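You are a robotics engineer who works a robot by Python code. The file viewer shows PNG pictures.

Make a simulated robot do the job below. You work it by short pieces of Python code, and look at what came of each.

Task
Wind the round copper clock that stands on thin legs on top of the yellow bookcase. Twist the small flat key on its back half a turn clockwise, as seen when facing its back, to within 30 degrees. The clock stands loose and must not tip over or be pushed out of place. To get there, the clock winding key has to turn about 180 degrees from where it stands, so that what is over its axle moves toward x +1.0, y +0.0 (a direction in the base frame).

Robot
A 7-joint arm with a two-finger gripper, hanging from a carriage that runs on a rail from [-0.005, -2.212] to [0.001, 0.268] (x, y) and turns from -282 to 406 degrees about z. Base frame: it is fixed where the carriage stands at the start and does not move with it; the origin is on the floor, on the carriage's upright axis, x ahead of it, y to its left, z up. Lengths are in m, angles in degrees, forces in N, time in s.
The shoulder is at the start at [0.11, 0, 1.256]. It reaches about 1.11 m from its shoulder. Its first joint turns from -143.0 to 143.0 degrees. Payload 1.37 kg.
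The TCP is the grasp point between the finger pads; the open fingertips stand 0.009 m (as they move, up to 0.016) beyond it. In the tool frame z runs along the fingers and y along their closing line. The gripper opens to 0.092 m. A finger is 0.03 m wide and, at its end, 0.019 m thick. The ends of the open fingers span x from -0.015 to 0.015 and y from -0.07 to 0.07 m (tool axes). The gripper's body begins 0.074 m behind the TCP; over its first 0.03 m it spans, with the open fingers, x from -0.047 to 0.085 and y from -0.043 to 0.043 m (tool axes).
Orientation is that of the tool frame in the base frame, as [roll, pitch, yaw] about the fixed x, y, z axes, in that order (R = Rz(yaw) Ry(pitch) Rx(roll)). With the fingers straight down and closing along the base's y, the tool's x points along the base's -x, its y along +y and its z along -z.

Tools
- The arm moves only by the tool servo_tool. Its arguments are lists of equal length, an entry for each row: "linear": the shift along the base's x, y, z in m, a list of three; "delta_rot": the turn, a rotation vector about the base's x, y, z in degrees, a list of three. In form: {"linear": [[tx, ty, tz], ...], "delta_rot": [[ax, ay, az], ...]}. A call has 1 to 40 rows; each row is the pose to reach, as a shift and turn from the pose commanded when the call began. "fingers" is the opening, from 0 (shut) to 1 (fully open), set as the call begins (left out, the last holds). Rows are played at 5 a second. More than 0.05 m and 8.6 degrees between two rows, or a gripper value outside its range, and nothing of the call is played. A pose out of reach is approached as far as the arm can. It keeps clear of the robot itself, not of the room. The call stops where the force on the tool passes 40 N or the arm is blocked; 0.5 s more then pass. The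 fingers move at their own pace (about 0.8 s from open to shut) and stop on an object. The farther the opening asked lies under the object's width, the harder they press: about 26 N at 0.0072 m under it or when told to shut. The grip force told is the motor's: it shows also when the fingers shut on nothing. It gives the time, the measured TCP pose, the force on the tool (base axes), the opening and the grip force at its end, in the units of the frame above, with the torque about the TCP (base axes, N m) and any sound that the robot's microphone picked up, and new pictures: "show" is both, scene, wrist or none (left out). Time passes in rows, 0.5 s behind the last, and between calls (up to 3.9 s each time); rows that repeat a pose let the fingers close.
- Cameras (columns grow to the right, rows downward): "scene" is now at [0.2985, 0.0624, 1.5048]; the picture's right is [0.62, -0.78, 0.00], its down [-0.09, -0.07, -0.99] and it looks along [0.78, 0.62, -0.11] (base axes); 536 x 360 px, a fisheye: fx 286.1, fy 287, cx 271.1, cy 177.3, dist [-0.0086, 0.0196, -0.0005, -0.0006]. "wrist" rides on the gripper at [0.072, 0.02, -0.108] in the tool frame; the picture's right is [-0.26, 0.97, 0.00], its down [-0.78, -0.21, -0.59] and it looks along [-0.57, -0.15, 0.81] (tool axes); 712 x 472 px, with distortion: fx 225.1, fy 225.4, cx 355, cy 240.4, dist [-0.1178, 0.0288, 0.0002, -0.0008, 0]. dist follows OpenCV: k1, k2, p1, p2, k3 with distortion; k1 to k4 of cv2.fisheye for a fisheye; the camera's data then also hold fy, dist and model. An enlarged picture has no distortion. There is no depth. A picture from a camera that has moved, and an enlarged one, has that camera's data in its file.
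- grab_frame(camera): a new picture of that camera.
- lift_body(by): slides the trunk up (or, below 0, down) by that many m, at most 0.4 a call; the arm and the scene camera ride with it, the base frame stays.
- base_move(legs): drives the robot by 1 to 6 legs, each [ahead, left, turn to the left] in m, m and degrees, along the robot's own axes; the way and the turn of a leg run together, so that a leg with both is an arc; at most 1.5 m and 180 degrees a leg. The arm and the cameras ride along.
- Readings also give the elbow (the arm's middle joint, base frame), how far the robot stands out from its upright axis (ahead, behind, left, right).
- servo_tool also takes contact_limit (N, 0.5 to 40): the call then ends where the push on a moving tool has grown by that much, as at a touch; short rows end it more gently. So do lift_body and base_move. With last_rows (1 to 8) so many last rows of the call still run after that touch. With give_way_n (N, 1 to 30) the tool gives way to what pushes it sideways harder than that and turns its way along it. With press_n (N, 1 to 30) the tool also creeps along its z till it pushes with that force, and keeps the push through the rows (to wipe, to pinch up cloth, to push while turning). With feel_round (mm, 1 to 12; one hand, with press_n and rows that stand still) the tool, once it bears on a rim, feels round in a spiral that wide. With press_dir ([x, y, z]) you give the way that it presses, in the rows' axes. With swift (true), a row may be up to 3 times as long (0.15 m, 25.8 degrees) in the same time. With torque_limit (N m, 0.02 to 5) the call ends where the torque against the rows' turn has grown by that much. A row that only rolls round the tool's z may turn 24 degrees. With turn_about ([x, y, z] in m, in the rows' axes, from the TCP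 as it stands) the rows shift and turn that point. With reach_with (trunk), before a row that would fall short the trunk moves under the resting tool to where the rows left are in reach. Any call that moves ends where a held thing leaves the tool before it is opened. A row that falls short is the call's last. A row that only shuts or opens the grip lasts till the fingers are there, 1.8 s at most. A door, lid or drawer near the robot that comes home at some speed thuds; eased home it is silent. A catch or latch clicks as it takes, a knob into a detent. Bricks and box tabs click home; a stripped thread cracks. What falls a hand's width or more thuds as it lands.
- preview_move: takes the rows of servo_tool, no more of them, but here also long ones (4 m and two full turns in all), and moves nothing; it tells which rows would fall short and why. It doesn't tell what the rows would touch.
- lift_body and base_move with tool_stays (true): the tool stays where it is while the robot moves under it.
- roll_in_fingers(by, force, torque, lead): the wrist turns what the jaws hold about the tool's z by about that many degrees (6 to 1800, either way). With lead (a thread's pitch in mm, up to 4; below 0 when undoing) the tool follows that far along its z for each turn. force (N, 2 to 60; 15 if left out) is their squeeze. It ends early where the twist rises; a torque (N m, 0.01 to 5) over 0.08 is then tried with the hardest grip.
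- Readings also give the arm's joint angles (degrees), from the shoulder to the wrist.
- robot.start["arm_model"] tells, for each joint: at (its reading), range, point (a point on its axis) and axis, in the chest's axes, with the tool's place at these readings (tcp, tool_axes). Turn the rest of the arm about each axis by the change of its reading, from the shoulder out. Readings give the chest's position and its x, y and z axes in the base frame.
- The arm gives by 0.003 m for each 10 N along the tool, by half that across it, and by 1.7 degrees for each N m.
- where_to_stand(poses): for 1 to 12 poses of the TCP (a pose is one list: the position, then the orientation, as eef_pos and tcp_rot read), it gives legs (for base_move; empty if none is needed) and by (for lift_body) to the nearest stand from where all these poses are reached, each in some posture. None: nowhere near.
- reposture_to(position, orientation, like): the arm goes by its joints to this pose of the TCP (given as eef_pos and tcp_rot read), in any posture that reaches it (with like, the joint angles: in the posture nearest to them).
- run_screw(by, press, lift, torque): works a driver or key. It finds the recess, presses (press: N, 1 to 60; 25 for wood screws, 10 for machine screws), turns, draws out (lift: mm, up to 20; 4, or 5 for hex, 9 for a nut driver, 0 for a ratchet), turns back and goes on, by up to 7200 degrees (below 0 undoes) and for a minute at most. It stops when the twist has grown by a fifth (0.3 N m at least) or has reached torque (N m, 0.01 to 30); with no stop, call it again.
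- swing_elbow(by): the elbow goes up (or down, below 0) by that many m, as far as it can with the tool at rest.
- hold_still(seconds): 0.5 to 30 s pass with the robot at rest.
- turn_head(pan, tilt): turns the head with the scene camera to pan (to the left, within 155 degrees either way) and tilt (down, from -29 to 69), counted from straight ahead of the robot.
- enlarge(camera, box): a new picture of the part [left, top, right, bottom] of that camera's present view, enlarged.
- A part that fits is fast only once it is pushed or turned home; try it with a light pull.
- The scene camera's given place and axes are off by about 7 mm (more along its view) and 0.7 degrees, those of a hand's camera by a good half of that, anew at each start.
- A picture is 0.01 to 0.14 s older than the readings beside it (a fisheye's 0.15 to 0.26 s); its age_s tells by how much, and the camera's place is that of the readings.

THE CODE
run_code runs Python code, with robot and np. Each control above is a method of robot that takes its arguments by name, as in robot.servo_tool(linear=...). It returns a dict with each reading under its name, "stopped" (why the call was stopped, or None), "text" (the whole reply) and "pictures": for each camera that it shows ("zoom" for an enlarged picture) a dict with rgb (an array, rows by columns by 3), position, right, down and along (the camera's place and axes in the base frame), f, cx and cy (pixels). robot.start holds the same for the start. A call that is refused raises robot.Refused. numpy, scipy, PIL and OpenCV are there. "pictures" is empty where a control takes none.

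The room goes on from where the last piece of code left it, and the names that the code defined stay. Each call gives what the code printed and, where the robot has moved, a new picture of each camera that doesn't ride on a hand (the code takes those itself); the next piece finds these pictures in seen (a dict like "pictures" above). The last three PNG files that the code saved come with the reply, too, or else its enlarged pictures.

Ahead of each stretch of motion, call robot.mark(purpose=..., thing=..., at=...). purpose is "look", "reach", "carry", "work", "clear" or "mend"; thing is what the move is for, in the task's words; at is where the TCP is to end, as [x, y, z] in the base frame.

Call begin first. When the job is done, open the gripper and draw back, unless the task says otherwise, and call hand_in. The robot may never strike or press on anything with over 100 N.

Request:
begin()

```text
The code runs in /workdir/runs/start0.
t: 0.0
eef_pos: [0.2232, 0.6258, 0.9997]
tcp_rot: [180.0, 0.0, -179.9]
force: [1.0, -0.5, -0.3]
moment: [0.01, -0.03, -0.02]
opening: 0.0918
grip_force: 0.1
joint angles: [-31.5, 36.7, -30.1, 4.8, 19.7, -39.3, 99.6]
elbow: [0.2588, 0.4065, 1.2201]
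trunk travel left (down, up): [-0.328, 0.253]
robot x, y, heading: [0.0014, -0.0006, -0.1]
stands out: [0.367, 0.14, 0.698, 0.106]
chest position: [0.0001, -0.0003, 1.1709]
chest axes: [[1.0, 0.0, 0.0], [0.0, 1.0, 0.0], [0.0, 0.0, 1.0]]
head pan, tilt: [38.5, 6.4]
at 0 s; pictures: scene
```

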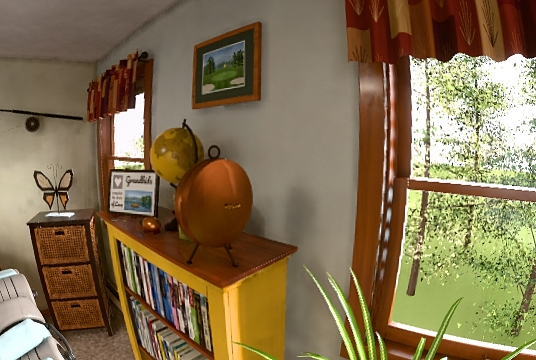

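```python
import json
print({k:(v if k!='pictures' else list(v)) for k,v in robot.start.items()})
p=robot.start['pictures']['scene']
print({k:v for k,v in p.items() if k!='rgb'})
z=robot.enlarge(camera='scene',box=[160,130,280,280])
print({k:v for k,v in z['pictures']['zoom'].items() if k!='rgb'}, z['pictures']['zoom']['rgb'].shape)
z2=robot.enlarge(camera='scene',box=[205,185,260,230])
w=robot.grab_frame(camera='wrist')
print({k:v for k,v in w['pictures']['wrist'].items() if k!='rgb'})
from PIL import Image
Image.fromarray(z['pictures']['zoom']['rgb']).save('z1.png')
Image.fromarray(z2['pictures']['zoom']['rgb']).save('z2.png')
Image.fromarray(w['pictures']['wrist']['rgb']).save('w.png')
```

```text
{'stopped': None, 'text': 't: 0.0\neef_pos: [0.2232, 0.6258, 0.9997]\ntcp_rot: [180.0, 0.0, -179.9]\nforce: [1.0, -0.5, -0.3]\nmoment: [0.01, -0.03, -0.02]\nopening: 0.0918\ngrip_force: 0.1\njoint angles: [-31.5, 36.7, -30.1, 4.8, 19.7, -39.3, 99.6]\nelbow: [0.2588, 0.4065, 1.2201]\ntrunk travel left (down, up): [-0.328, 0.253]\nrobot x, y, heading: [0.0014, -0.0006, -0.1]\nstands out: [0.367, 0.14, 0.698, 0.106]\nchest position: [0.0001, -0.0003, 1.1709]\nchest axes: [[1.0, 0.0, 0.0], [0.0, 1.0, 0.0], [0.0, 0.0, 1.0]]\nhead pan, tilt: [38.5, 6.4]', 't': 0.0, 'eef_pos': [0.2232, 0.6258, 0.9997], 'tcp_rot': [180.0, 0.0, -179.9], 'force': [1.0, -0.5, -0.3], 'moment': [0.01, -0.03, -0.02], 'opening': 0.0918, 'grip_force': 0.1, 'joint angles': [-31.5, 36.7, -30.1, 4.8, 19.7, -39.3, 99.6], 'elbow': [0.2588, 0.4065, 1.2201], 'trunk travel left (down, up)': [-0.328, 0.253], 'robot x, y, heading': [0.0014, -0.0006, -0.1], 'stands out': [0.367, 0.14, 0.698, 0.106], 'chest position': [0.0001, -0.0003, 1.1709], 'chest axes': [[1.0, 0.0, 0.0], [0.0, 1.0, 0.0], [0.0, 0.0, 1.0]], 'head pan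, tilt': [38.5, 6.4], 'pictures': ['scene', 'wrist'], 'arm_model': {'at': [-31.47, 36.69, -30.06, 4.79, 19.73, -39.34, 99.58], 'range': [[-141.0, 141.0], [-24.0, 37.0], [-36.0, 36.0], [-17.0, 37.0], [-164.0, 164.0], [-39.0, 39.0], [-172.0, 172.0]], 'point': [[0.11, 0.0, 0.085], [0.2005, 0.0554, -0.0741], [0.2845, 0.1469, -0.0305], [0.2602, 0.4058, 0.0475], [0.2502, 0.4652, 0.0795], [0.2229, 0.6267, 0.0421], [0.2229, 0.6267, -0.0179]], 'axis': [[0.0, 0.0, -1.0], [1.566, -2.5588, 0.0], [0.5857, 0.3585, -1.8784], [3.8186, 0.0009, 1.1909], [-0.1467, 0.8705, 0.4699], [2.9582, 0.4993, -0.0011], [-0.0004, -0.0001, -1.0]], 'slides': [False, False, False, False, False, False, False], 'tcp': [0.2228, 0.6267, -0.1709], 'tool_axes': [[-1.0, 0.0001, 0.0004], [0.0001, 1.0, -0.0001], [-0.0004, -0.0001, -1.0]]}}
{'position': array([0.2985, 0.0624, 1.5048]), 'right': array([ 0.6223, -0.7827,  0.    ]), 'down': array([-0.0866, -0.0689, -0.9939]), 'along': array([ 0.7779,  0.6185, -0.1107]), 'f': 286.1, 'cx': 271.1, 'cy': 177.3, 'fy': 287.0, 'dist': array([-0.0086,  0.0196, -0.0005, -0.0006]), 'model': 'fisheye', 'age_s': 0.197}
{'position': array([0.2985, 0.0624, 1.5048]), 'right': array([ 0.6223, -0.7827,  0.    ]), 'down': array([-0.0866, -0.0689, -0.9939]), 'along': array([ 0.7779,  0.6185, -0.1107]), 'f': 938.3, 'cx': 454.0, 'cy': 164.6, 'age_s': 0.197} (536, 536, 3)
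{'position': array([0.1509, 0.6468, 1.1072]), 'right': array([ 0.2612,  0.9653, -0.0021]), 'down': array([ 0.7805, -0.2099,  0.5889]), 'along': array([ 0.568 , -0.1555, -0.8082]), 'f': 225.1, 'cx': 355.0, 'cy': 240.4, 'fy': 225.4, 'dist': array([-0.1178,  0.0288,  0.0002, -0.0008,  0.    ]), 'model': 'radial', 'age_s': 0.03}
at 0 s; pictures: z1.png, z2.png, w.png
```

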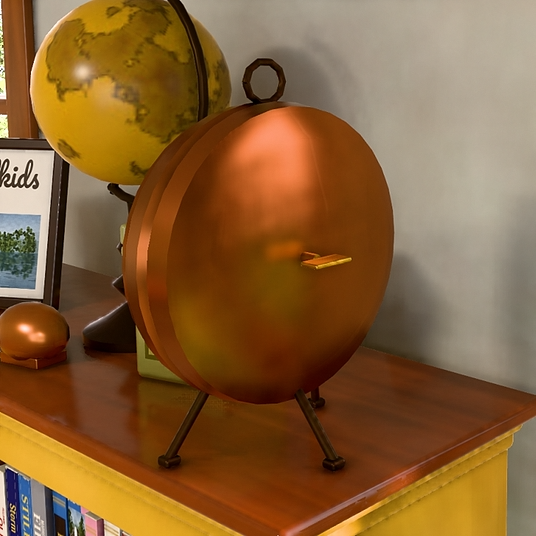

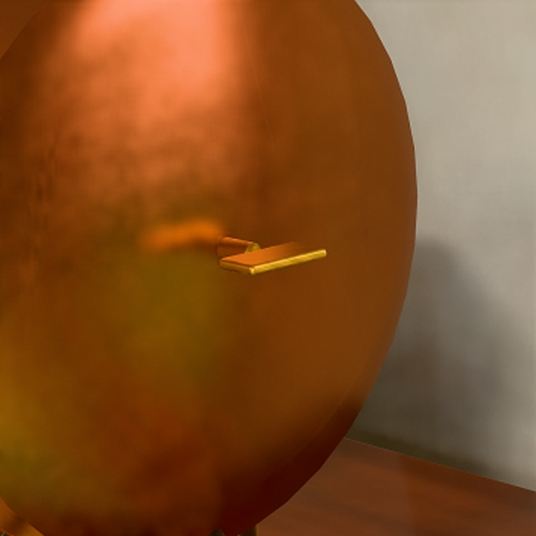

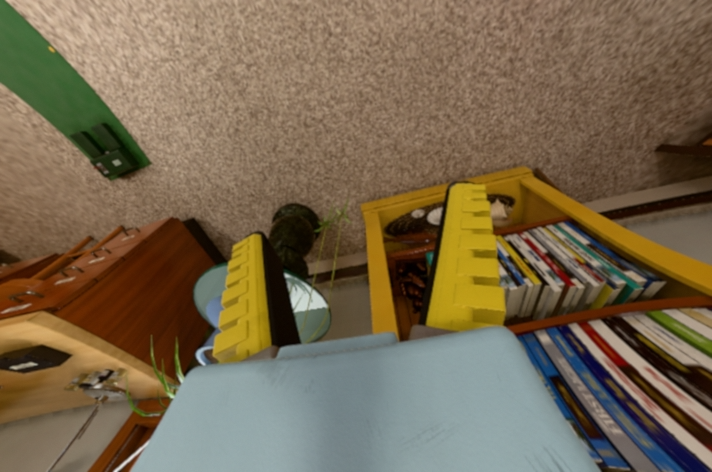

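```python
import cv2
from scipy.spatial.transform import Rotation as Rot
def ray(p,u,v):
    K=np.array([[p['f'],0,p['cx']],[0,p.get('fy',p['f']),p['cy']],[0,0,1.]])
    pt=np.array([[[u,v]]],float)
    if p.get('model')=='fisheye':
        x,y=cv2.fisheye.undistortPoints(pt,K,np.array(p['dist']))[0,0]
    elif 'dist' in p:
        x,y=cv2.undistortPointsIter(pt,K,np.array(p['dist']),None,None,(3,100,1e-9))[0,0]
    else:
        x,y=(u-p['cx'])/p['f'],(v-p['cy'])/p['f']
    d=p['along']+x*p['right']+y*p['down']
    return np.array(p['position']),d/np.linalg.norm(d)
def hit(p,u,v,ax,val):
    o,d=ray(p,u,v); return o+d*(val-o[ax])/d[ax]
def tri(rs):
    A=np.zeros((3,3));b=np.zeros(3)
    for o,d in rs:
        M=np.eye(3)-np.outer(d,d);A+=M;b+=M@o
    x=np.linalg.solve(A,b)
    return x,[float(np.linalg.norm(np.cross(x-o,d))) for o,d in rs]
np.set_printoptions(precision=4,suppress=True)
S0=robot.start['pictures']['scene'];W0=w['pictures']['wrist'];Z0=z['pictures']['zoom'];Z0k=z2['pictures']['zoom']
print('floor corner',hit(W0,363,204,2,0),hit(W0,527,168,2,0))
Z0b=robot.enlarge(camera='scene',box=[170,220,310,360])['pictures']['zoom']
Z0p=robot.enlarge(camera='scene',box=[220,200,536,360])['pictures']['zoom']
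W0z=robot.enlarge(camera='wrist',box=[100,180,400,440])['pictures']['zoom']
for n,p in (('a',Z0b),('b',Z0p),('c',W0z)): Image.fromarray(p['rgb']).save(n+'.png')
print(hit(S0,222,287,0,0.69))
print({k:v for k,v in Z0k.items() if k!='rgb'})
```

```text
floor corner [0.7033 0.5402 0.    ] [0.71   1.4302 0.    ]
[0.69   0.5189 1.1843]
{'position': array([0.2985, 0.0624, 1.5048]), 'right': array([ 0.6223, -0.7827,  0.    ]), 'down': array([-0.0866, -0.0689, -0.9939]), 'along': array([ 0.7779,  0.6185, -0.1107]), 'f': 1999.5, 'cx': 544.8, 'cy': 51.6, 'age_s': 0.197}
at 0 s; pictures: a.png, b.png, c.png
```

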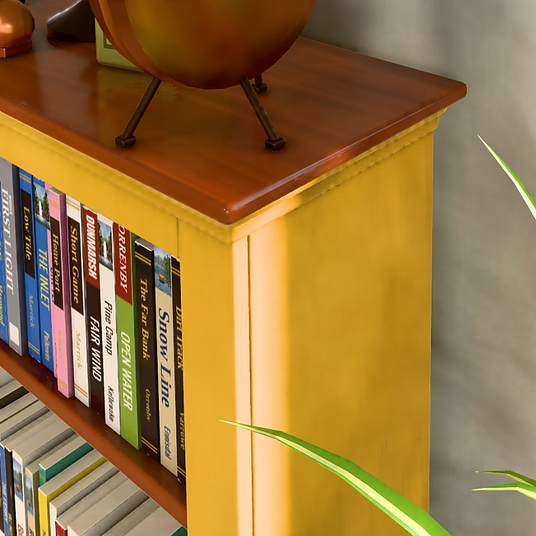

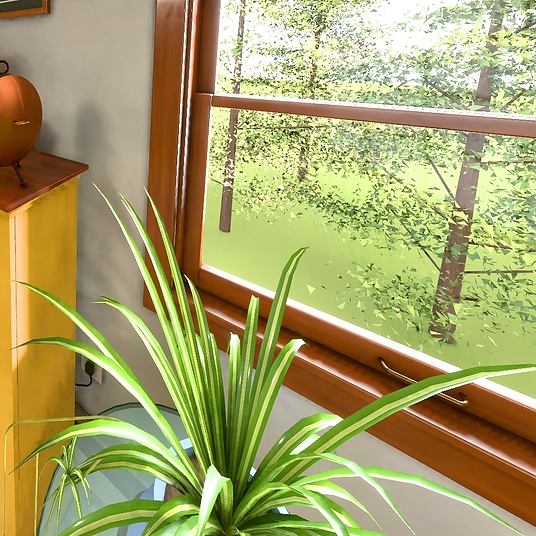

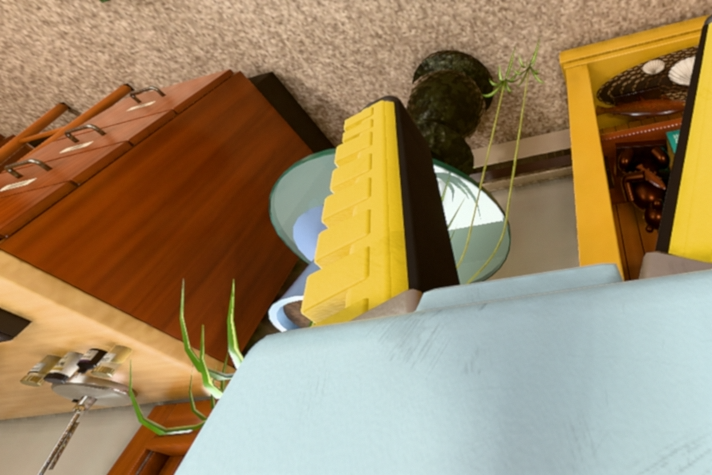

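```python
zt=1.184
for n,(u,v) in dict(c1=(227,211),c2=(467,84),f1=(125,145),f2=(275,147),f3=(259,92),e=(0,98)).items():
    print(n,hit(Z0b,u,v,2,zt))
print('key', [hit(Z0k,288,261,1,y) for y in (0.55,0.58,0.6)])
print('ring', [hit(Z0,264,80,1,y) for y in (0.62,0.65,0.68)])
AM=robot.start['arm_model']
def fk(q,chest=np.array([0,0,1.1709])):
    T=np.eye(4);pts=[]
    for i in range(7):
        a=np.array(AM['axis'][i]);p=np.array(AM['point'][i])
        pts.append(T[:3,:3]@p+T[:3,3]+chest)
        R=Rot.from_rotvec(a*np.radians(q[i]-AM['at'][i])).as_matrix()
        M=np.eye(4);M[:3,:3]=R;M[:3,3]=p-R@p
        T=T@M
    return T[:3,:3]@np.array(AM['tcp'])+T[:3,3]+chest, T[:3,:3]@np.array(AM['tool_axes']).T, np.array(pts)
R0=Rot.from_euler('xyz',robot.start['tcp_rot'],degrees=True)
Rg=Rot.from_matrix(np.array([[-1,0,0],[0,0,1],[0,1,0]]).T)
poses=[]
for y,a in ((0.48,0),(0.59,0),(0.59,90),(0.59,180),(0.48,180)):
    poses.append([0.8,y,1.35]+list((Rot.from_rotvec([0,np.radians(a),0])*Rg).as_euler('xyz',degrees=True)))
print(robot.where_to_stand(poses=poses)['text'])
P0=np.array(robot.start['eef_pos'])
lin=[list(np.array(p[:3])-P0) for p in poses]
dr=[list((Rot.from_euler('xyz',p[3:],degrees=True)*R0.inv()).as_rotvec(degrees=True)) for p in poses]
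print(robot.preview_move(linear=lin,delta_rot=dr)['text'])
```

```text
c1 [0.6969 0.5284 1.184 ]
c2 [1.0297 0.5329 1.184 ]
f1 [0.7177 0.6857 1.184 ]
f2 [0.7966 0.58   1.184 ]
f3 [0.8781 0.6869 1.184 ]
e [0.705  0.8782 1.184 ]
key [array([0.7704, 0.55  , 1.3577]), array([0.7994, 0.58  , 1.3486]), array([0.8188, 0.6   , 1.3426])]
ring [array([0.7682, 0.62  , 1.4898]), array([0.7934, 0.65  , 1.489 ]), array([0.8187, 0.68  , 1.4882])]
legs: [[0.0005, 0.2229, 0.0]]
by: 0.1
would fall short: row 1, 2, 3, 4, 5 (row 1: joint 3, 6 at its end (1 is at the shoulder); short by 0.553 m and 73.0 degrees; the last pose is in reach with the trunk moved by 0.15 m; with reach_with the robot looks for a place from which the rows are in reach)
at 0 s; pictures: scene
```

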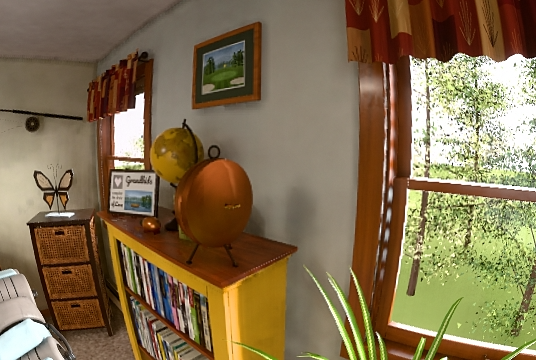

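```python
from scipy.optimize import least_squares
import warnings;warnings.filterwarnings('ignore')
rng_=np.array(AM['range']);gain=np.linalg.norm(AM['axis'],axis=1)
print(gain)
AX=np.array(AM['axis'])/gain[:,None];PT=np.array(AM['point']);AT=np.array(AM['at'])
KK=[np.array([[0,-a[2],a[1]],[a[2],0,-a[0]],[-a[1],a[0],0]]) for a in AX]
TA=np.array(AM['tool_axes']).T;TC=np.array(AM['tcp'])
def fk(q,chest=np.array([0,0,1.1709]),hd=0):
    c,s=np.cos(np.radians(hd)),np.sin(np.radians(hd))
    R=np.array([[c,-s,0],[s,c,0],[0,0,1.]]);t=np.array(chest,float);pts=[]
    th=np.radians((np.array(q)-AT)*gain)
    for i in range(7):
        pts.append(R@PT[i]+t)
        Ri=np.eye(3)+np.sin(th[i])*KK[i]+(1-np.cos(th[i]))*KK[i]@KK[i]
        t=t+R@(PT[i]-Ri@PT[i]);R=R@Ri
    return R@TC+t,R@TA,np.array(pts)
print(fk(np.zeros(7)))
def ik(P,R,q0,chest,hd=0,wq=1e-4):
    def f(q):
        p,r,_=fk(q,chest,hd)
        return np.r_[p-P,0.2*(r-R).ravel(),wq*np.radians((q-q0)*gain)]
    s=least_squares(f,np.clip(q0,rng_[:,0]+.01,rng_[:,1]-.01),bounds=(rng_[:,0],rng_[:,1]),max_nfev=60)
    return s.x,np.linalg.norm(s.fun[:12])
rs=np.random.RandomState(0)
for by,dy in ((0,0),(0.15,0),(0.25,0),(0.1,0.22),(0.25,0.22)):
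    ch=np.array([0,dy,1.1709+by]);print('--',by,dy)
    out=[]
    for k in range(16):
        q,e=ik(np.array([0.798,0.585,1.349]),Rg.as_matrix(),rs.uniform(rng_[:,0],rng_[:,1]),ch)
        if e<1e-3: out.append(q)
    for q in sorted(out,key=lambda q:q[2]): print(q.round(0),fk(q,ch)[2][3].round(2))
```

```text
[1. 3. 2. 4. 1. 3. 1.]
(array([0.1401, 0.0342, 0.2921]), array([[-1.    ,  0.0002,  0.0001],
       [ 0.0002,  1.    ,  0.0001],
       [-0.0001,  0.0001, -1.    ]]), array([[0.11  , 0.    , 1.2559],
       [0.2161, 0.    , 1.0968],
       [0.2161, 0.0342, 0.9697],
       [0.2501, 0.0341, 0.7003],
       [0.2501, 0.0341, 0.6321],
       [0.1401, 0.0342, 0.5051],
       [0.1401, 0.0342, 0.4451]]))
-- 0 0
-- 0.15 0
-- 0.25 0
-- 0.1 0.22
-- 0.25 0.22
[  5.  30. -18.  -2. -85.  20. 171.] [0.58 0.37 1.39]
[  -6.   26.  -10.    6.  -99.   22. -168.] [0.58 0.39 1.3 ]
[  9.  28.  -8.   2.  88. -28.   3.] [0.62 0.24 1.34]
[-10.  31.  -6.  -3. -85.  23. 168.] [0.58 0.4  1.39]
[  6.  27.  -5.   5.  87. -29.  11.] [0.61 0.25 1.31]
[  4.  26.  -3.   6.  88. -29.  13.] [0.61 0.25 1.3 ]
[ -15.   27.   -3.    4.  -94.   23. -172.] [0.58 0.41 1.32]
[-15.  30.  -3.  -2. -87.  23. 172.] [0.58 0.41 1.38]
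[-13.  27.   9.   5.  94. -32.  11.] [0.6  0.28 1.31]
[-14.  30.  10.  -3.  89. -32. -10.] [0.6  0.28 1.38]
[-18.  28.  13.   1.  92. -32.   1.] [0.59 0.29 1.35]
at 0 s; pictures: none, as the robot has not moved
```

```python
PG=np.array([0.798,0.585,1.349])
def ik7(P,R,q7,q0,chest,hd=0):
    def f(x):
        p,r,_=fk(np.r_[x,q7],chest,hd)
        return np.r_[p-P,0.2*(r-R).ravel()]
    s=least_squares(f,np.clip(q0[:6],rng_[:6,0]+.01,rng_[:6,1]-.01),bounds=(rng_[:6,0],rng_[:6,1]),max_nfev=100)
    return np.r_[s.x,q7],np.linalg.norm(s.fun)
for by,dy in ((0.1,0.26),(0.15,0.26),(0.2,0.26),(0.24,0.26),(0.2,0.22),(0.24,0.22)):
    ch=np.array([0,dy,1.1709+by]);print('--',by,dy)
    for q7 in (-40,-25,-15,0,15,30):
        for s in (-1,1):
            q,e=ik7(PG,Rg.as_matrix(),q7,np.array([-s*10,28,s*15,0,90,-30,0.]),ch)
            if e<1e-3: print(q.round(0),fk(q,ch)[2][3].round(2))
```

```text
-- 0.1 0.26
-- 0.15 0.26
[  9.  33.  -5.  -2.  92. -30.   0.] [0.6  0.26 1.35]
[ -9.  33.   9.  -2.  87. -33.   0.] [0.59 0.29 1.35]
[ 11.  31.  -6.   3.  90. -29.  15.] [0.61 0.26 1.3 ]
[-13.  31.  11.   3.  92. -33.  15.] [0.59 0.3  1.29]
-- 0.2 0.26
[ 16.  31. -10.  -1.  91. -29.   0.] [0.61 0.25 1.35]
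[-17.  31.  15.  -1.  89. -34.   0.] [0.58 0.3  1.35]
[ 14.  28.  -9.   5.  88. -29.  15.] [0.61 0.25 1.3 ]
[-14.  28.  13.   5.  95. -33.  15.] [0.59 0.3  1.29]
-- 0.24 0.26
[ 10.  31.  -6.  -5.  91. -30. -15.] [0.61 0.26 1.4 ]
[ -9.  32.   9.  -5.  86. -33. -15.] [0.6  0.29 1.4 ]
[ 17.  29. -11.   1.  89. -28.   0.] [0.61 0.25 1.35]
[-19.  29.  16.   1.  92. -34.   0.] [0.58 0.31 1.35]
[ 13.  26.  -8.   6.  86. -29.  15.] [0.61 0.25 1.3 ]
[-12.  26.  11.   6.  97. -33.  15.] [0.6  0.29 1.29]
-- 0.2 0.22
[  7.  31.  -6.  -1.  91. -28.   0.] [0.61 0.25 1.35]
[-15.  31.  11.  -1.  89. -32.   0.] [0.59 0.28 1.35]
[  5.  29.  -4.   5.  89. -29.  15.] [0.62 0.25 1.3 ]
[-11.  28.   8.   5.  93. -31.  15.] [0.6  0.28 1.3 ]
-- 0.24 0.22
[  9.  29.  -8.   1.  89. -28.   0.] [0.61 0.24 1.35]
[-18.  29.  13.   1.  91. -32.   0.] [0.59 0.29 1.35]
[  3.  27.  -2.   6.  89. -29.  15.] [0.61 0.26 1.3 ]
[ -7.  26.   5.   6.  92. -31.  15.] [0.61 0.27 1.3 ]
at 0 s; pictures: none, as the robot has not moved
```

```python
print('key edge',hit(Z0k,251,270,1,0.578),hit(Z0k,326,253,1,0.578))
robot.mark(purpose='reach',thing='clock winding key',at=[0.798,0.585,1.349])
r=robot.lift_body(by=0.24);print(r['text'])
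def proj(p,X):
    d=np.array(X)-p['position'];c=np.array([d@p['right'],d@p['down'],d@p['along']])
    K=np.array([[p['f'],0,p['cx']],[0,p.get('fy',p['f']),p['cy']],[0,0,1.]])
    if p.get('model')=='fisheye':
        return cv2.fisheye.projectPoints(c.reshape(1,1,3),np.zeros(3),np.zeros(3),K,np.array(p['dist']))[0].ravel()
    return cv2.projectPoints(c.reshape(1,3),np.zeros(3),np.zeros(3),K,np.array(p.get('dist',np.zeros(5))))[0].ravel()
def zoom(cam,p,X,h):
    u,v=proj(p,X)
    return robot.enlarge(camera=cam,box=[int(u-h),int(v-h),int(u+h),int(v+h)])['pictures']['zoom']
S1=robot.grab_frame(camera='scene')['pictures']['scene']
Z1k=zoom('scene',S1,[0.798,0.585,1.349],25)
Z1=zoom('scene',S1,[0.798,0.62,1.349],70)
r=robot.base_move(legs=[[0,0.26,0]]);print(r['text'])
S2=robot.grab_frame(camera='scene')['pictures']['scene']
print(proj(S2,[0.798,0.585,1.349]))
Image.fromarray(Z1k['rgb']).save('a.png');Image.fromarray(Z1['rgb']).save('b.png')
try:
    Z2k=zoom('scene',S2,[0.798,0.585,1.349],25);Image.fromarray(Z2k['rgb']).save('c.png')
except Exception as e: print(e)
```

```text
key edge [0.7793 0.578  1.3491] [0.817  0.578  1.3489]
t: 3.4
eef_pos: [0.2219, 0.6275, 1.2388]
tcp_rot: [180.0, 0.0, -179.9]
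force: [0.4, -0.3, 0.6]
moment: [0.0, 0.02, 0.0]
opening: 0.0914
grip_force: 0.0
joint angles: [-31.4, 36.7, -30.1, 4.8, 19.7, -39.3, 99.6]
elbow: [0.2605, 0.4054, 1.4591]
trunk travel left (down, up): [-0.568, 0.013]
robot x, y, heading: [0.0014, -0.0006, -0.1]
stands out: [0.367, 0.14, 0.698, 0.106]
chest position: [0.0006, 0.0013, 1.411]
chest axes: [[1.0, 0.0, 0.0], [0.0, 1.0, 0.0], [0.0, 0.0, 1.0]]
head pan, tilt: [38.5, 6.4]
t: 5.4
eef_pos: [0.2231, 0.8858, 1.2398]
tcp_rot: [180.0, 0.0, -179.9]
force: [-0.1, -0.9, 0.8]
moment: [0.01, 0.0, -0.01]
opening: 0.0914
grip_force: 0.1
joint angles: [-31.5, 36.7, -30.1, 4.8, 19.7, -39.4, 99.6]
elbow: [0.2633, 0.6647, 1.4575]
trunk travel left (down, up): [-0.568, 0.013]
robot x, y, heading: [-0.0006, 0.2589, 0.1]
stands out: [0.367, 0.14, 0.697, 0.106]
chest position: [0.0004, 0.2585, 1.4104]
chest axes: [[1.0, 0.0001, 0.0], [-0.0001, 1.0, 0.0], [0.0, 0.0, 1.0]]
head pan, tilt: [38.5, 6.4]
[316.2633 322.0611]
at 5 s; pictures: scene, a.png, b.png, c.png
```

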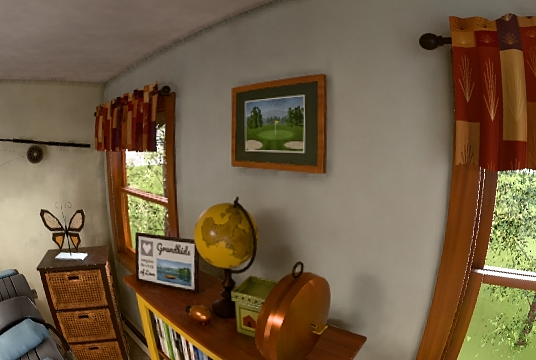

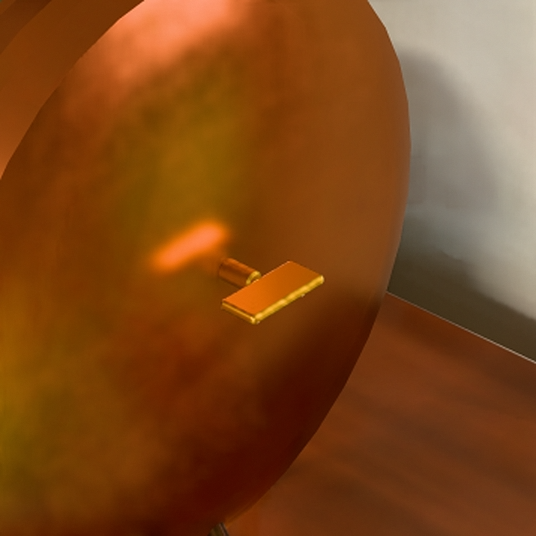

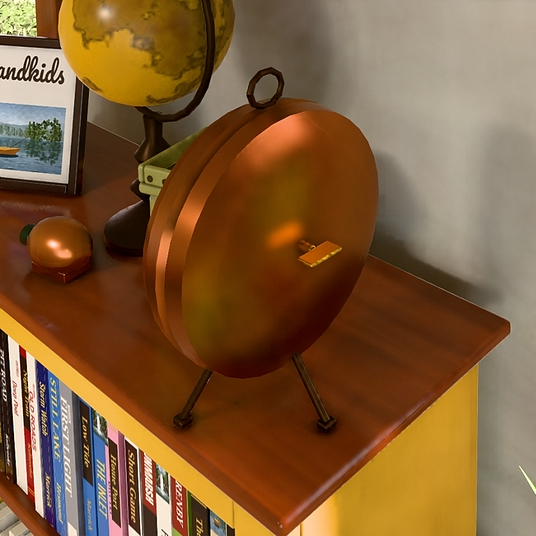

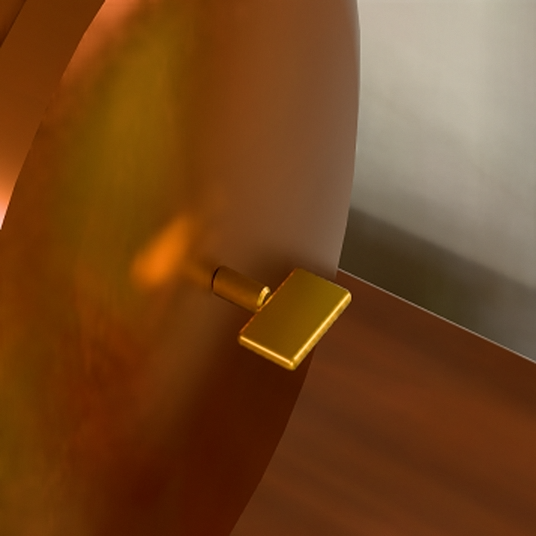

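```python
ims=[]
for p,c in ((Z0k,(272,255)),(Z1k,(272,290)),(Z2k,(282,315))):
    ims.append(cv2.resize(p['rgb'][c[1]-60:c[1]+60,c[0]-80:c[0]+80],None,fx=5,fy=5,interpolation=cv2.INTER_CUBIC))
for n,i in zip('abc',ims): Image.fromarray(i).save(n+'.png')
obs=dict(oL=[(251,268),(255,316),(294,362)],oR=[(326,251),(324,276),(351,292)],iL=[(221,260),(222,300),(239,336)],iR=[(295,243),(290,261),(298,267)],stem=[(222,244),(224,267),(218,280)])
for k,v in obs.items():
    print(k,tri([ray(p,*uv) for p,uv in zip((Z0k,Z1k,Z2k),v)]))
for k,(a,b) in dict(ring=((264,80),(265,88)),f1=((169,462),(183,421)),f2=((334,464),(326,424))).items():
    print(k,tri([ray(Z0,*a),ray(Z1,*b)]))
print('leaf',tri([ray(Z0b,478,136),ray(Z1,519,466)]))
print('corner',tri([ray(Z0b,227,211),ray(Z1,281,526)]))
for p in (Z0k,Z1k,Z2k):print({k:v for k,v in p.items() if k!='rgb'})
```

```text
oL (array([0.7538, 0.5503, 1.3584]), [0.00036046655320192024, 0.0013521686807817345, 0.0010275694407335665])
oR (array([0.789 , 0.5507, 1.358 ]), [0.00036723173822562596, 0.0009342855407757919, 0.0009595636474119495])
iL (array([0.7539, 0.5665, 1.3585]), [0.0007310908594422544, 0.001237542370830992, 0.0014622317399878642])
iR (array([0.7885, 0.5668, 1.3586]), [0.0012158160570467547, 0.0009901514908576786, 0.0010835150143664977])
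stem (array([0.7683, 0.5814, 1.3597]), [0.00046242122677249127, 0.0010066208215540047, 0.001246235560154885])
ring (array([0.768 , 0.6202, 1.4898]), [0.00030600314012309613, 0.0003060031401231118])
f1 (array([0.7006, 0.6596, 1.2001]), [0.0002154974285863287, 0.000215497428586132])
f2 (array([0.7763, 0.5593, 1.1998]), [0.000434748853999338, 0.0004347488539992839])
leaf (array([0.7864, 0.3679, 1.2551]), [0.0009704056447394, 0.0009704056447396267])
corner (array([0.6889, 0.5192, 1.1904]), [0.00016529758239509375, 0.00016529758239515748])
{'position': array([0.2985, 0.0624, 1.5048]), 'right': array([ 0.6223, -0.7827,  0.    ]), 'down': array([-0.0866, -0.0689, -0.9939]), 'along': array([ 0.7779,  0.6185, -0.1107]), 'f': 1999.5, 'cx': 544.8, 'cy': 51.6, 'age_s': 0.197}
{'position': array([0.2985, 0.0624, 1.7447]), 'right': array([ 0.6223, -0.7828,  0.    ]), 'down': array([-0.0866, -0.0689, -0.9939]), 'along': array([ 0.7779,  0.6185, -0.1107]), 'f': 1999.5, 'cx': 535.8, 'cy': -569.5, 'age_s': 0.173}
{'position': array([0.2994, 0.3212, 1.7446]), 'right': array([ 0.6224, -0.7827,  0.    ]), 'down': array([-0.0866, -0.0689, -0.9939]), 'along': array([ 0.7779,  0.6185, -0.1107]), 'f': 1999.5, 'cx': -90.3, 'cy': -864.1, 'age_s': 0.186}
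at 5 s; pictures: a.png, b.png, c.png
```

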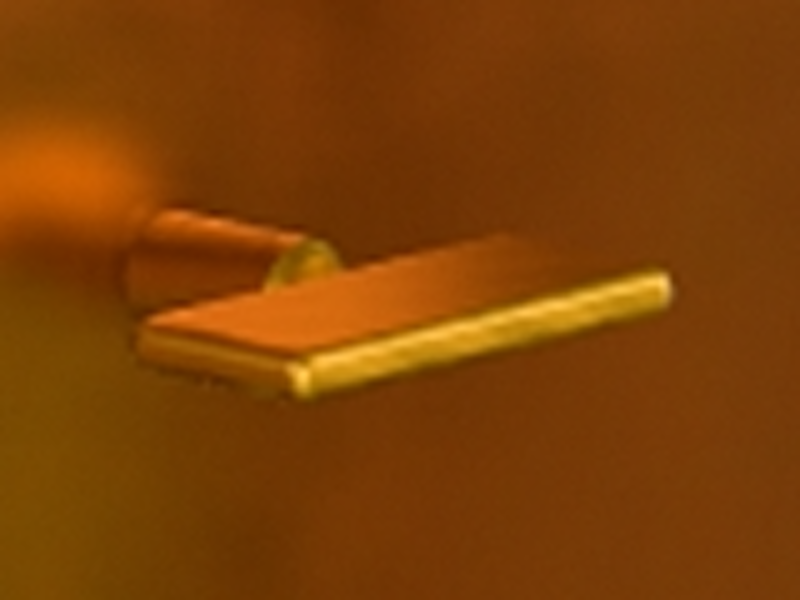

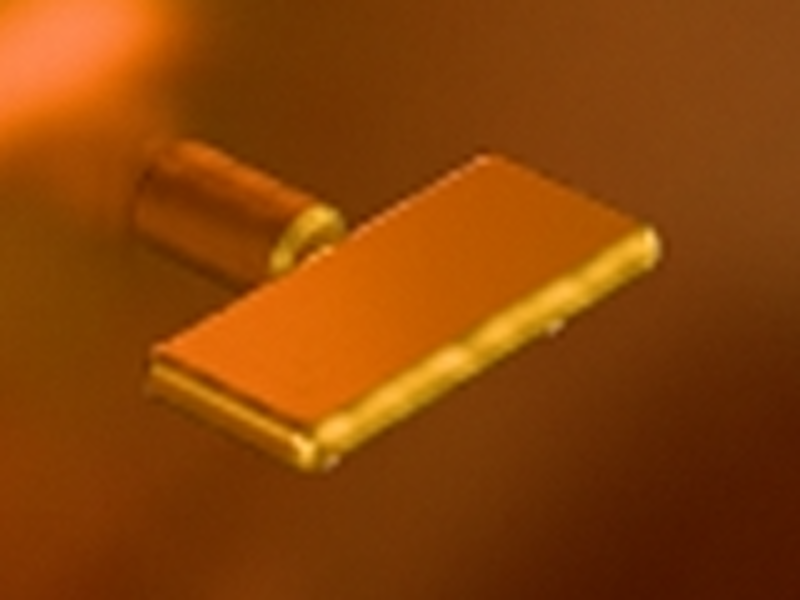

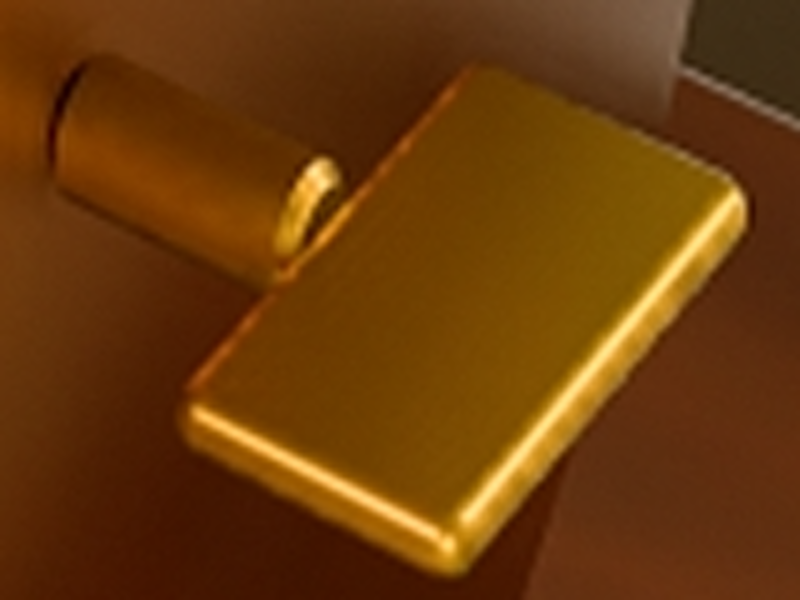

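```python
for uv in ((122,196),(146,189),(305,248),(255,297),(15,282),(535,368)):
    print(uv,[hit(Z0p,*uv,0,x) for x in (0.65,0.75,0.85)])
ch=np.array(r['chest position']);q0=np.array(r['joint angles'])
P0=np.array(r['eef_pos']);R0=Rot.from_euler('xyz',r['tcp_rot'],degrees=True)
PG=np.array([0.771,0.549,1.357]);PP=np.array([0.771,0.47,1.357])
for P in (PP,PG):
  for q7 in (-40,-25,-15,0,15):
    for s in (-1,1):
        q,e=ik7(P,Rg.as_matrix(),q7,np.array([-s*10,28,s*15,0,90,-30,0.]),ch)
        if e<1e-3: print(q.round(0),fk(q,ch)[2][3].round(2))
  print()
def bez(C,t):
    C=[np.array(c,float) for c in C]
    while len(C)>1: C=[(1-t)*a+t*b for a,b in zip(C[:-1],C[1:])]
    return C[0]
qe,e=ik7(PP,Rg.as_matrix(),-15,np.array([10,28,-15,0,90,-30,0.]),ch)
for t in np.linspace(0,1,11):
    p,R,pts=fk(q0+(qe-q0)*t,ch);print(round(t,1),p,R[:,2],R[:,0],pts[5].round(2))
```

```text
(122, 196) [array([0.65  , 0.2337, 1.319 ]), array([0.75  , 0.2824, 1.2661]), array([0.85  , 0.3311, 1.2132])]
(146, 189) [array([0.65  , 0.2   , 1.3387]), array([0.75  , 0.2391, 1.2915]), array([0.85  , 0.2783, 1.2442])]
(305, 248) [array([0.65  , 0.0403, 1.3249]), array([0.75  , 0.034 , 1.2737]), array([0.85  , 0.0278, 1.2225])]
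(255, 297) [array([0.65  , 0.0762, 1.2534]), array([0.75  , 0.0802, 1.1819]), array([0.85  , 0.0841, 1.1104])]
(15, 282) [array([0.65  , 0.4556, 1.0761]), array([0.75  , 0.5675, 0.9542]), array([0.85  , 0.6794, 0.8322])]
(535, 368) [array([ 0.65  , -0.0871,  1.2886]), array([ 0.75  , -0.1296,  1.227 ]), array([ 0.85  , -0.1721,  1.1655])]
[ 30.  34. -14.  -9.  93. -32. -25.] [0.59 0.17 1.44]
[ -5.  34.  14.  -9.  76. -36. -25.] [0.57 0.21 1.45]
[ 37.  32. -19.  -5.  94. -30. -15.] [0.58 0.15 1.41]
[-17.  33.  22.  -5.  78. -38. -15.] [0.56 0.24 1.41]
[ 41.  29. -21.   0.  88. -29.   0.] [0.58 0.14 1.36]
[ 39.  26. -21.   6.  82. -30.  15.] [0.58 0.15 1.31]
[-19.  26.  24.   6. 106. -38.  15.] [0.56 0.24 1.3 ]

[ 23.  34. -13.  -9.  96. -30. -25.] [0.6  0.22 1.44]
[-11.  34.  13.  -9.  79. -34. -25.] [0.58 0.26 1.45]
[ 29.  32. -18.  -5.  95. -28. -15.] [0.59 0.21 1.4 ]
[-23.  33.  21.  -5.  80. -36. -15.] [0.56 0.29 1.41]
[ 32.  29. -20.   0.  89. -27.   0.] [0.59 0.2  1.36]
[-29.  29.  25.   0.  92. -37.   0.] [0.55 0.3  1.36]
[ 31.  27. -20.   6.  82. -28.  15.] [0.59 0.21 1.31]
[-25.  26.  23.   6. 104. -36.  15.] [0.56 0.29 1.3 ]

0.0 [0.2225 0.8847 1.2396] [ 0.0013 -0.0026 -1.    ] [-1.     -0.0013 -0.0013] [0.22 0.89 1.45]
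0.1 [0.2747 0.8622 1.2268] [-0.1529 -0.0192 -0.9881] [-0.9851 -0.0771  0.1539] [0.31 0.87 1.44]
0.2 [0.3227 0.8378 1.221 ] [-0.3087  0.0117 -0.9511] [-0.9417 -0.1442  0.3039] [0.39 0.84 1.42]
0.3 [0.3689 0.8125 1.2223] [-0.4495  0.0912 -0.8886] [-0.8806 -0.2123  0.4237] [0.46 0.79 1.41]
0.4 [0.4158 0.7864 1.2304] [-0.5579  0.2147 -0.8017] [-0.8208 -0.2854  0.4948] [0.53 0.74 1.4 ]
0.5 [0.4659 0.758  1.2446] [-0.618   0.3716 -0.6928] [-0.784  -0.3565  0.5082] [0.6  0.68 1.39]
0.6 [0.5209 0.7247 1.2639] [-0.6178  0.5457 -0.5661] [-0.786  -0.4075  0.465 ] [0.65 0.61 1.38]
0.7 [0.581  0.6829 1.2866] [-0.5512  0.7169 -0.4269] [-0.8292 -0.4141  0.3754] [0.7  0.53 1.38]
0.8 [0.6451 0.6287 1.311 ] [-0.419   0.8633 -0.2814] [-0.8998 -0.3534  0.2557] [0.73 0.44 1.37]
0.9 [0.71   0.5586 1.3352] [-0.23    0.9636 -0.1367] [-0.9689 -0.2135  0.1248] [0.76 0.35 1.36]
1.0 [0.771 0.47  1.357] [ 0.  1. -0.] [-1. -0. -0.] [0.77 0.26 1.36]
at 5 s; pictures: none, as the robot has not moved
```

```python
N=22
def ease(s): return s*s*(3-2*s)
C=[P0,[0.42,0.80,1.25],[0.52,0.55,1.34],[0.70,0.42,1.357],PP]
rv=(Rg*R0.inv()).as_rotvec()
path=[]
for i in range(1,N+1):
    t=ease(i/N)
    path.append((bez(C,t),Rot.from_rotvec(np.radians([0,22,10])*np.sin(np.pi*t))*Rot.from_rotvec(rv*t**1.3)*R0))
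def rows(path,Pc,Rc): return dict(linear=[list(map(float,p-Pc)) for p,_ in path],delta_rot=[list(map(float,(R*Rc.inv()).as_rotvec(degrees=True))) for _,R in path])
q=q0.copy();pp,Rp=P0,R0
for p,R in path:
    q,e=ik(p,R.as_matrix(),q,ch,wq=1e-3)
    print(p.round(3),q.round(0),round(e,4),fk(q,ch)[2][5].round(2),round(np.linalg.norm(p-pp),3),round(np.degrees((R*Rp.inv()).magnitude()),1));pp,Rp=p,R
print(robot.preview_move(**rows(path,P0,R0))['text'])
ext=[(PG,Rot.from_rotvec([0,np.radians(a),0])*Rg) for a in (0,45,90,135,160,170,180,185)]
print(robot.preview_move(**rows(path+ext,P0,R0))['text'])
```

```text
[0.228 0.884 1.24 ] [-31.  37. -30.   4.  21. -39.  99.] 0.0 [0.23 0.88 1.45] 0.005 0.5
[0.241 0.877 1.241] [-28.  37. -31.   5.  23. -39.  97.] 0.0 [0.25 0.87 1.45] 0.015 1.4
[0.262 0.866 1.243] [-22.  37. -32.   5.  25. -39.  96.] 0.0 [0.27 0.86 1.46] 0.023 2.4
[0.288 0.849 1.247] [-15.  37. -34.   6.  29. -39.  94.] 0.0 [0.31 0.84 1.46] 0.031 3.3
[0.318 0.826 1.252] [ -7.  37. -35.   7.  34. -39.  91.] 0.0 [0.35 0.8  1.46] 0.038 4.1
[0.351 0.797 1.26 ] [  1.  37. -36.   8.  40. -39.  87.] 0.0034 [0.4  0.77 1.47] 0.045 4.8
[0.387 0.762 1.269] [  9.  37. -36.   8.  46. -38.  82.] 0.0095 [0.45 0.72 1.47] 0.051 5.4
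[0.424 0.723 1.28 ] [ 17.  37. -36.   8.  53. -38.  77.] 0.013 [0.51 0.67 1.48] 0.055 5.7
[0.461 0.68  1.292] [ 26.  37. -36.   7.  59. -37.  71.] 0.0132 [0.55 0.61 1.48] 0.058 6.0
[0.499 0.638 1.305] [ 34.  37. -36.   7.  64. -37.  64.] 0.0097 [0.59 0.54 1.48] 0.059 6.1
[0.537 0.596 1.317] [ 42.  37. -36.   6.  69. -36.  57.] 0.003 [0.63 0.48 1.47] 0.057 6.3
[0.574 0.558 1.327] [ 46.  35. -35.   6.  70. -36.  53.] 0.0 [0.66 0.42 1.47] 0.054 6.6
[0.61  0.525 1.336] [ 48.  34. -33.   6.  70. -36.  49.] 0.0 [0.68 0.37 1.46] 0.049 6.9
[0.644 0.499 1.343] [ 49.  32. -31.   6.  71. -35.  45.] 0.0 [0.7  0.33 1.45] 0.043 7.1
[0.675 0.48  1.349] [ 49.  31. -29.   7.  71. -35.  41.] 0.0 [0.72 0.29 1.44] 0.037 7.2
[0.702 0.468 1.352] [ 47.  30. -27.   7.  73. -34.  37.] 0.0 [0.74 0.27 1.42] 0.03 7.0
[0.724 0.462 1.355] [ 46.  28. -25.   7.  74. -33.  33.] 0.0 [0.75 0.26 1.41] 0.023 6.6
[0.742 0.461 1.356] [ 44.  27. -24.   7.  76. -32.  29.] 0.0 [0.76 0.25 1.39] 0.018 5.9
[0.755 0.463 1.357] [ 41.  27. -22.   8.  78. -32.  26.] 0.0 [0.76 0.25 1.38] 0.013 5.0
[0.764 0.466 1.357] [ 39.  26. -21.   8.  80. -31.  23.] 0.0 [0.77 0.25 1.37] 0.01 3.8
[0.769 0.469 1.357] [ 38.  26. -20.   8.  81. -31.  21.] 0.0 [0.77 0.26 1.36] 0.006 2.4
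[0.771 0.47  1.357] [ 38.  25. -20.   8.  81. -31.  20.] 0.0 [0.77 0.26 1.36] 0.002 0.8
would fall short: row 6, 7, 8, 9, 10, 11, 12, 13, 14, 15, 16, 17, 18, 19, 20, 21, 22 (row 6: joint 3, 6 at its end (1 is at the shoulder); short by 0.041 m and 4.0 degrees; another posture of the arm reaches the last pose; with reach_with the robot looks for a place from which the rows are in reach)
would fall short: row 6, 7, 8, 9, 10, 11, 12, 13, 14, 15, 16, 17, 18, 19, 20, 21, 22, 23, 24, 25, 29 (row 6: joint 3, 6 at its end (1 is at the shoulder); short by 0.041 m and 4.0 degrees; another posture of the arm reaches the last pose; with reach_with the robot looks for a place from which the rows are in reach)
at 5 s; pictures: scene
```

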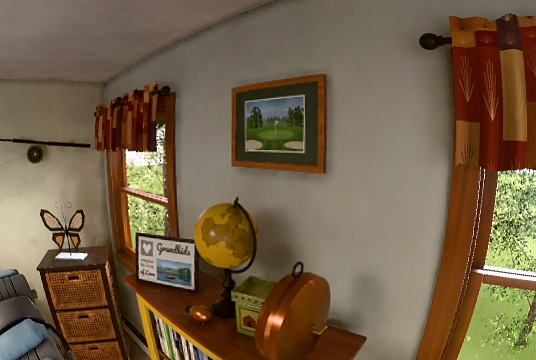

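```python
def boxd(p,lo,hi): return np.linalg.norm(np.maximum(np.maximum(np.array(lo)-p,p-np.array(hi)),0),axis=-1)
HP=np.array([[0,0,0,0.035],[0,0,-0.05,0.05],[0.02,0,-0.1,0.065],[0.075,0.02,-0.115,0.04],[0,0,-0.16,0.05],[0,0,-0.213,0.055]])
def clear(p,R):
    X=p+HP[:,:3]@R.T
    return np.stack([boxd(X,[0.66,0.585,1.19],[0.88,0.70,1.51]),boxd(X,[0.75,0.55,1.35],[0.79,0.6,1.362]),boxd(X,[0.675,0.51,0],[1.03,1.5,1.2]),boxd(X,[0.68,0.7,1.19],[1,1.5,1.6]),boxd(X,[0.6,-0.2,0],[1,0.38,1.27])])-HP[:,3]
qe,e=ik7(PP,Rg.as_matrix(),-20,np.array([10,28,-15,0,90,-30,0.]),ch);print(qe,e)
ts=np.linspace(0,1,21)
def jp(x,t): return bez([q0,x[:7],x[7:14],x[14:],qe],t)
def cost(x):
    Q=np.array([jp(x,t) for t in ts]);F=[fk(q,ch) for q in Q]
    P=np.array([f[0] for f in F]);Rm=np.array([f[1] for f in F])
    cl=np.array([clear(f[0],f[1]) for f in F])
    want=np.array([0.08,0.045,0.08,0.08,0.032])[None,:,None]
    mg=np.minimum(Q-rng_[:,0],rng_[:,1]-Q)*gain
    wm=np.minimum(ts*60,12)[:,None]
    return np.r_[np.diff(P,axis=0).ravel(),3*np.diff(P,2,axis=0).ravel(),0.2*np.diff(Rm,axis=0).ravel(),0.1*np.radians(np.diff(Q,axis=0)*gain).ravel(),5*np.maximum(want-cl,0).ravel(),0.01*np.maximum(wm-mg,0).ravel()]
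x0=np.r_[q0+(qe-q0)*.25,q0+(qe-q0)*.5,q0+(qe-q0)*.75]
s=least_squares(cost,x0,max_nfev=40);xs=s.x
N=24;path=[];pp,Rp=P0,R0
def ease2(s,a=0.2):
    v=1/(1-a)
    return v*s*s/(2*a) if s<a else (1-v*(1-s)**2/(2*a) if s>1-a else v*(s-a/2))
off=P0-fk(q0,ch)[0]
for i in range(1,N+1):
    t=ease2(i/N);q=jp(xs,t);p,R,pts=fk(q,ch);p=p+off*(1-t);cl=clear(p,R).min(axis=1);R=Rot.from_matrix(R)
    path.append((p,R))
    print(p.round(3),q.round(0),cl.round(2),round(np.linalg.norm(p-pp),3),round(np.degrees((R*Rp.inv()).magnitude()),1));pp,Rp=p,R
print(robot.preview_move(**rows(path,P0,R0))['text'])
print(robot.preview_move(**rows(path+ext,P0,R0))['text'])
```

```text
[ 34.6528  33.0442 -16.9881  -6.9155  94.4296 -30.8982 -20.    ] 2.5455843074898643e-08
[0.226 0.887 1.241] [-31.  37. -30.   5.  20. -39.  99.] [0.41 0.55 0.41 0.4  0.58] 0.004 1.2
[0.236 0.891 1.245] [-28.  36. -30.   6.  22. -39.  98.] [0.39 0.53 0.4  0.38 0.57] 0.011 4.0
[0.253 0.896 1.255] [-24.  36. -31.   7.  26. -38.  96.] [0.36 0.49 0.38 0.34 0.55] 0.02 6.6
[0.275 0.899 1.276] [-18.  35. -31.   8.  32. -38.  94.] [0.31 0.45 0.36 0.3  0.52] 0.031 8.8
[0.304 0.893 1.309] [-12.  35. -31.  10.  39. -37.  92.] [0.25 0.4  0.34 0.25 0.48] 0.045 10.4
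[0.335 0.876 1.348] [ -5.  34. -31.  11.  47. -36.  91.] [0.2  0.35 0.32 0.21 0.44] 0.052 9.7
[0.364 0.848 1.385] [  1.  34. -31.  13.  54. -35.  89.] [0.15 0.3  0.31 0.17 0.39] 0.055 8.2
[0.391 0.812 1.417] [  7.  33. -30.  14.  61. -35.  88.] [0.12 0.27 0.31 0.14 0.36] 0.055 6.7
[0.415 0.772 1.441] [ 13.  33. -30.  15.  68. -35.  86.] [0.1  0.25 0.31 0.13 0.32] 0.053 5.4
[0.437 0.729 1.459] [ 18.  33. -30.  15.  73. -35.  85.] [0.08 0.23 0.3  0.14 0.29] 0.051 4.2
[0.457 0.686 1.471] [ 24.  33. -30.  15.  78. -35.  82.] [0.08 0.22 0.3  0.15 0.27] 0.049 3.4
[0.477 0.646 1.477] [ 29.  32. -30.  15.  82. -35.  79.] [0.08 0.22 0.29 0.15 0.25] 0.046 2.9
[0.498 0.607 1.48 ] [ 34.  32. -30.  15.  85. -35.  74.] [0.09 0.21 0.29 0.16 0.23] 0.044 2.6
[0.52  0.572 1.48 ] [ 39.  32. -30.  14.  87. -35.  69.] [0.08 0.2  0.28 0.17 0.21] 0.041 2.6
[0.544 0.541 1.476] [ 43.  32. -30.  13.  88. -35.  62.] [0.08 0.18 0.26 0.17 0.19] 0.04 2.6
[0.572 0.513 1.47 ] [ 47.  32. -30.  12.  89. -35.  54.] [0.08 0.17 0.25 0.18 0.17] 0.039 2.8
[0.602 0.49  1.459] [ 49.  31. -30.  10.  89. -35.  44.] [0.08 0.15 0.23 0.19 0.15] 0.04 3.1
[0.636 0.472 1.443] [ 50.  31. -28.   7.  89. -35.  33.] [0.08 0.13 0.21 0.2  0.13] 0.041 3.7
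[0.672 0.46  1.423] [ 49.  32. -27.   4.  90. -34.  20.] [0.09 0.1  0.19 0.2  0.1 ] 0.043 4.5
[0.708 0.456 1.4  ] [ 46.  32. -24.   1.  91. -33.   7.] [0.09 0.07 0.17 0.21 0.07] 0.043 5.2
[0.736 0.458 1.381] [ 42.  32. -21.  -2.  92. -32.  -4.] [0.09 0.06 0.15 0.21 0.05] 0.034 5.0
[0.756 0.463 1.367] [ 38.  33. -19.  -5.  93. -32. -13.] [0.09 0.05 0.14 0.2  0.03] 0.024 4.2
[0.767 0.468 1.36 ] [ 36.  33. -18.  -6.  94. -31. -18.] [0.08 0.05 0.13 0.2  0.02] 0.014 2.8
[0.771 0.47  1.357] [ 35.  33. -17.  -7.  94. -31. -20.] [0.08 0.04 0.13 0.19 0.02] 0.005 1.0
every row is in reach
would fall short: row 31 (row 31: the arm can't take that pose from this posture; short by 0.001 m and 330.0 degrees; another posture of the arm reaches the last pose; with reach_with the robot looks for a place from which the rows are in reach)
at 5 s; pictures: scene
```

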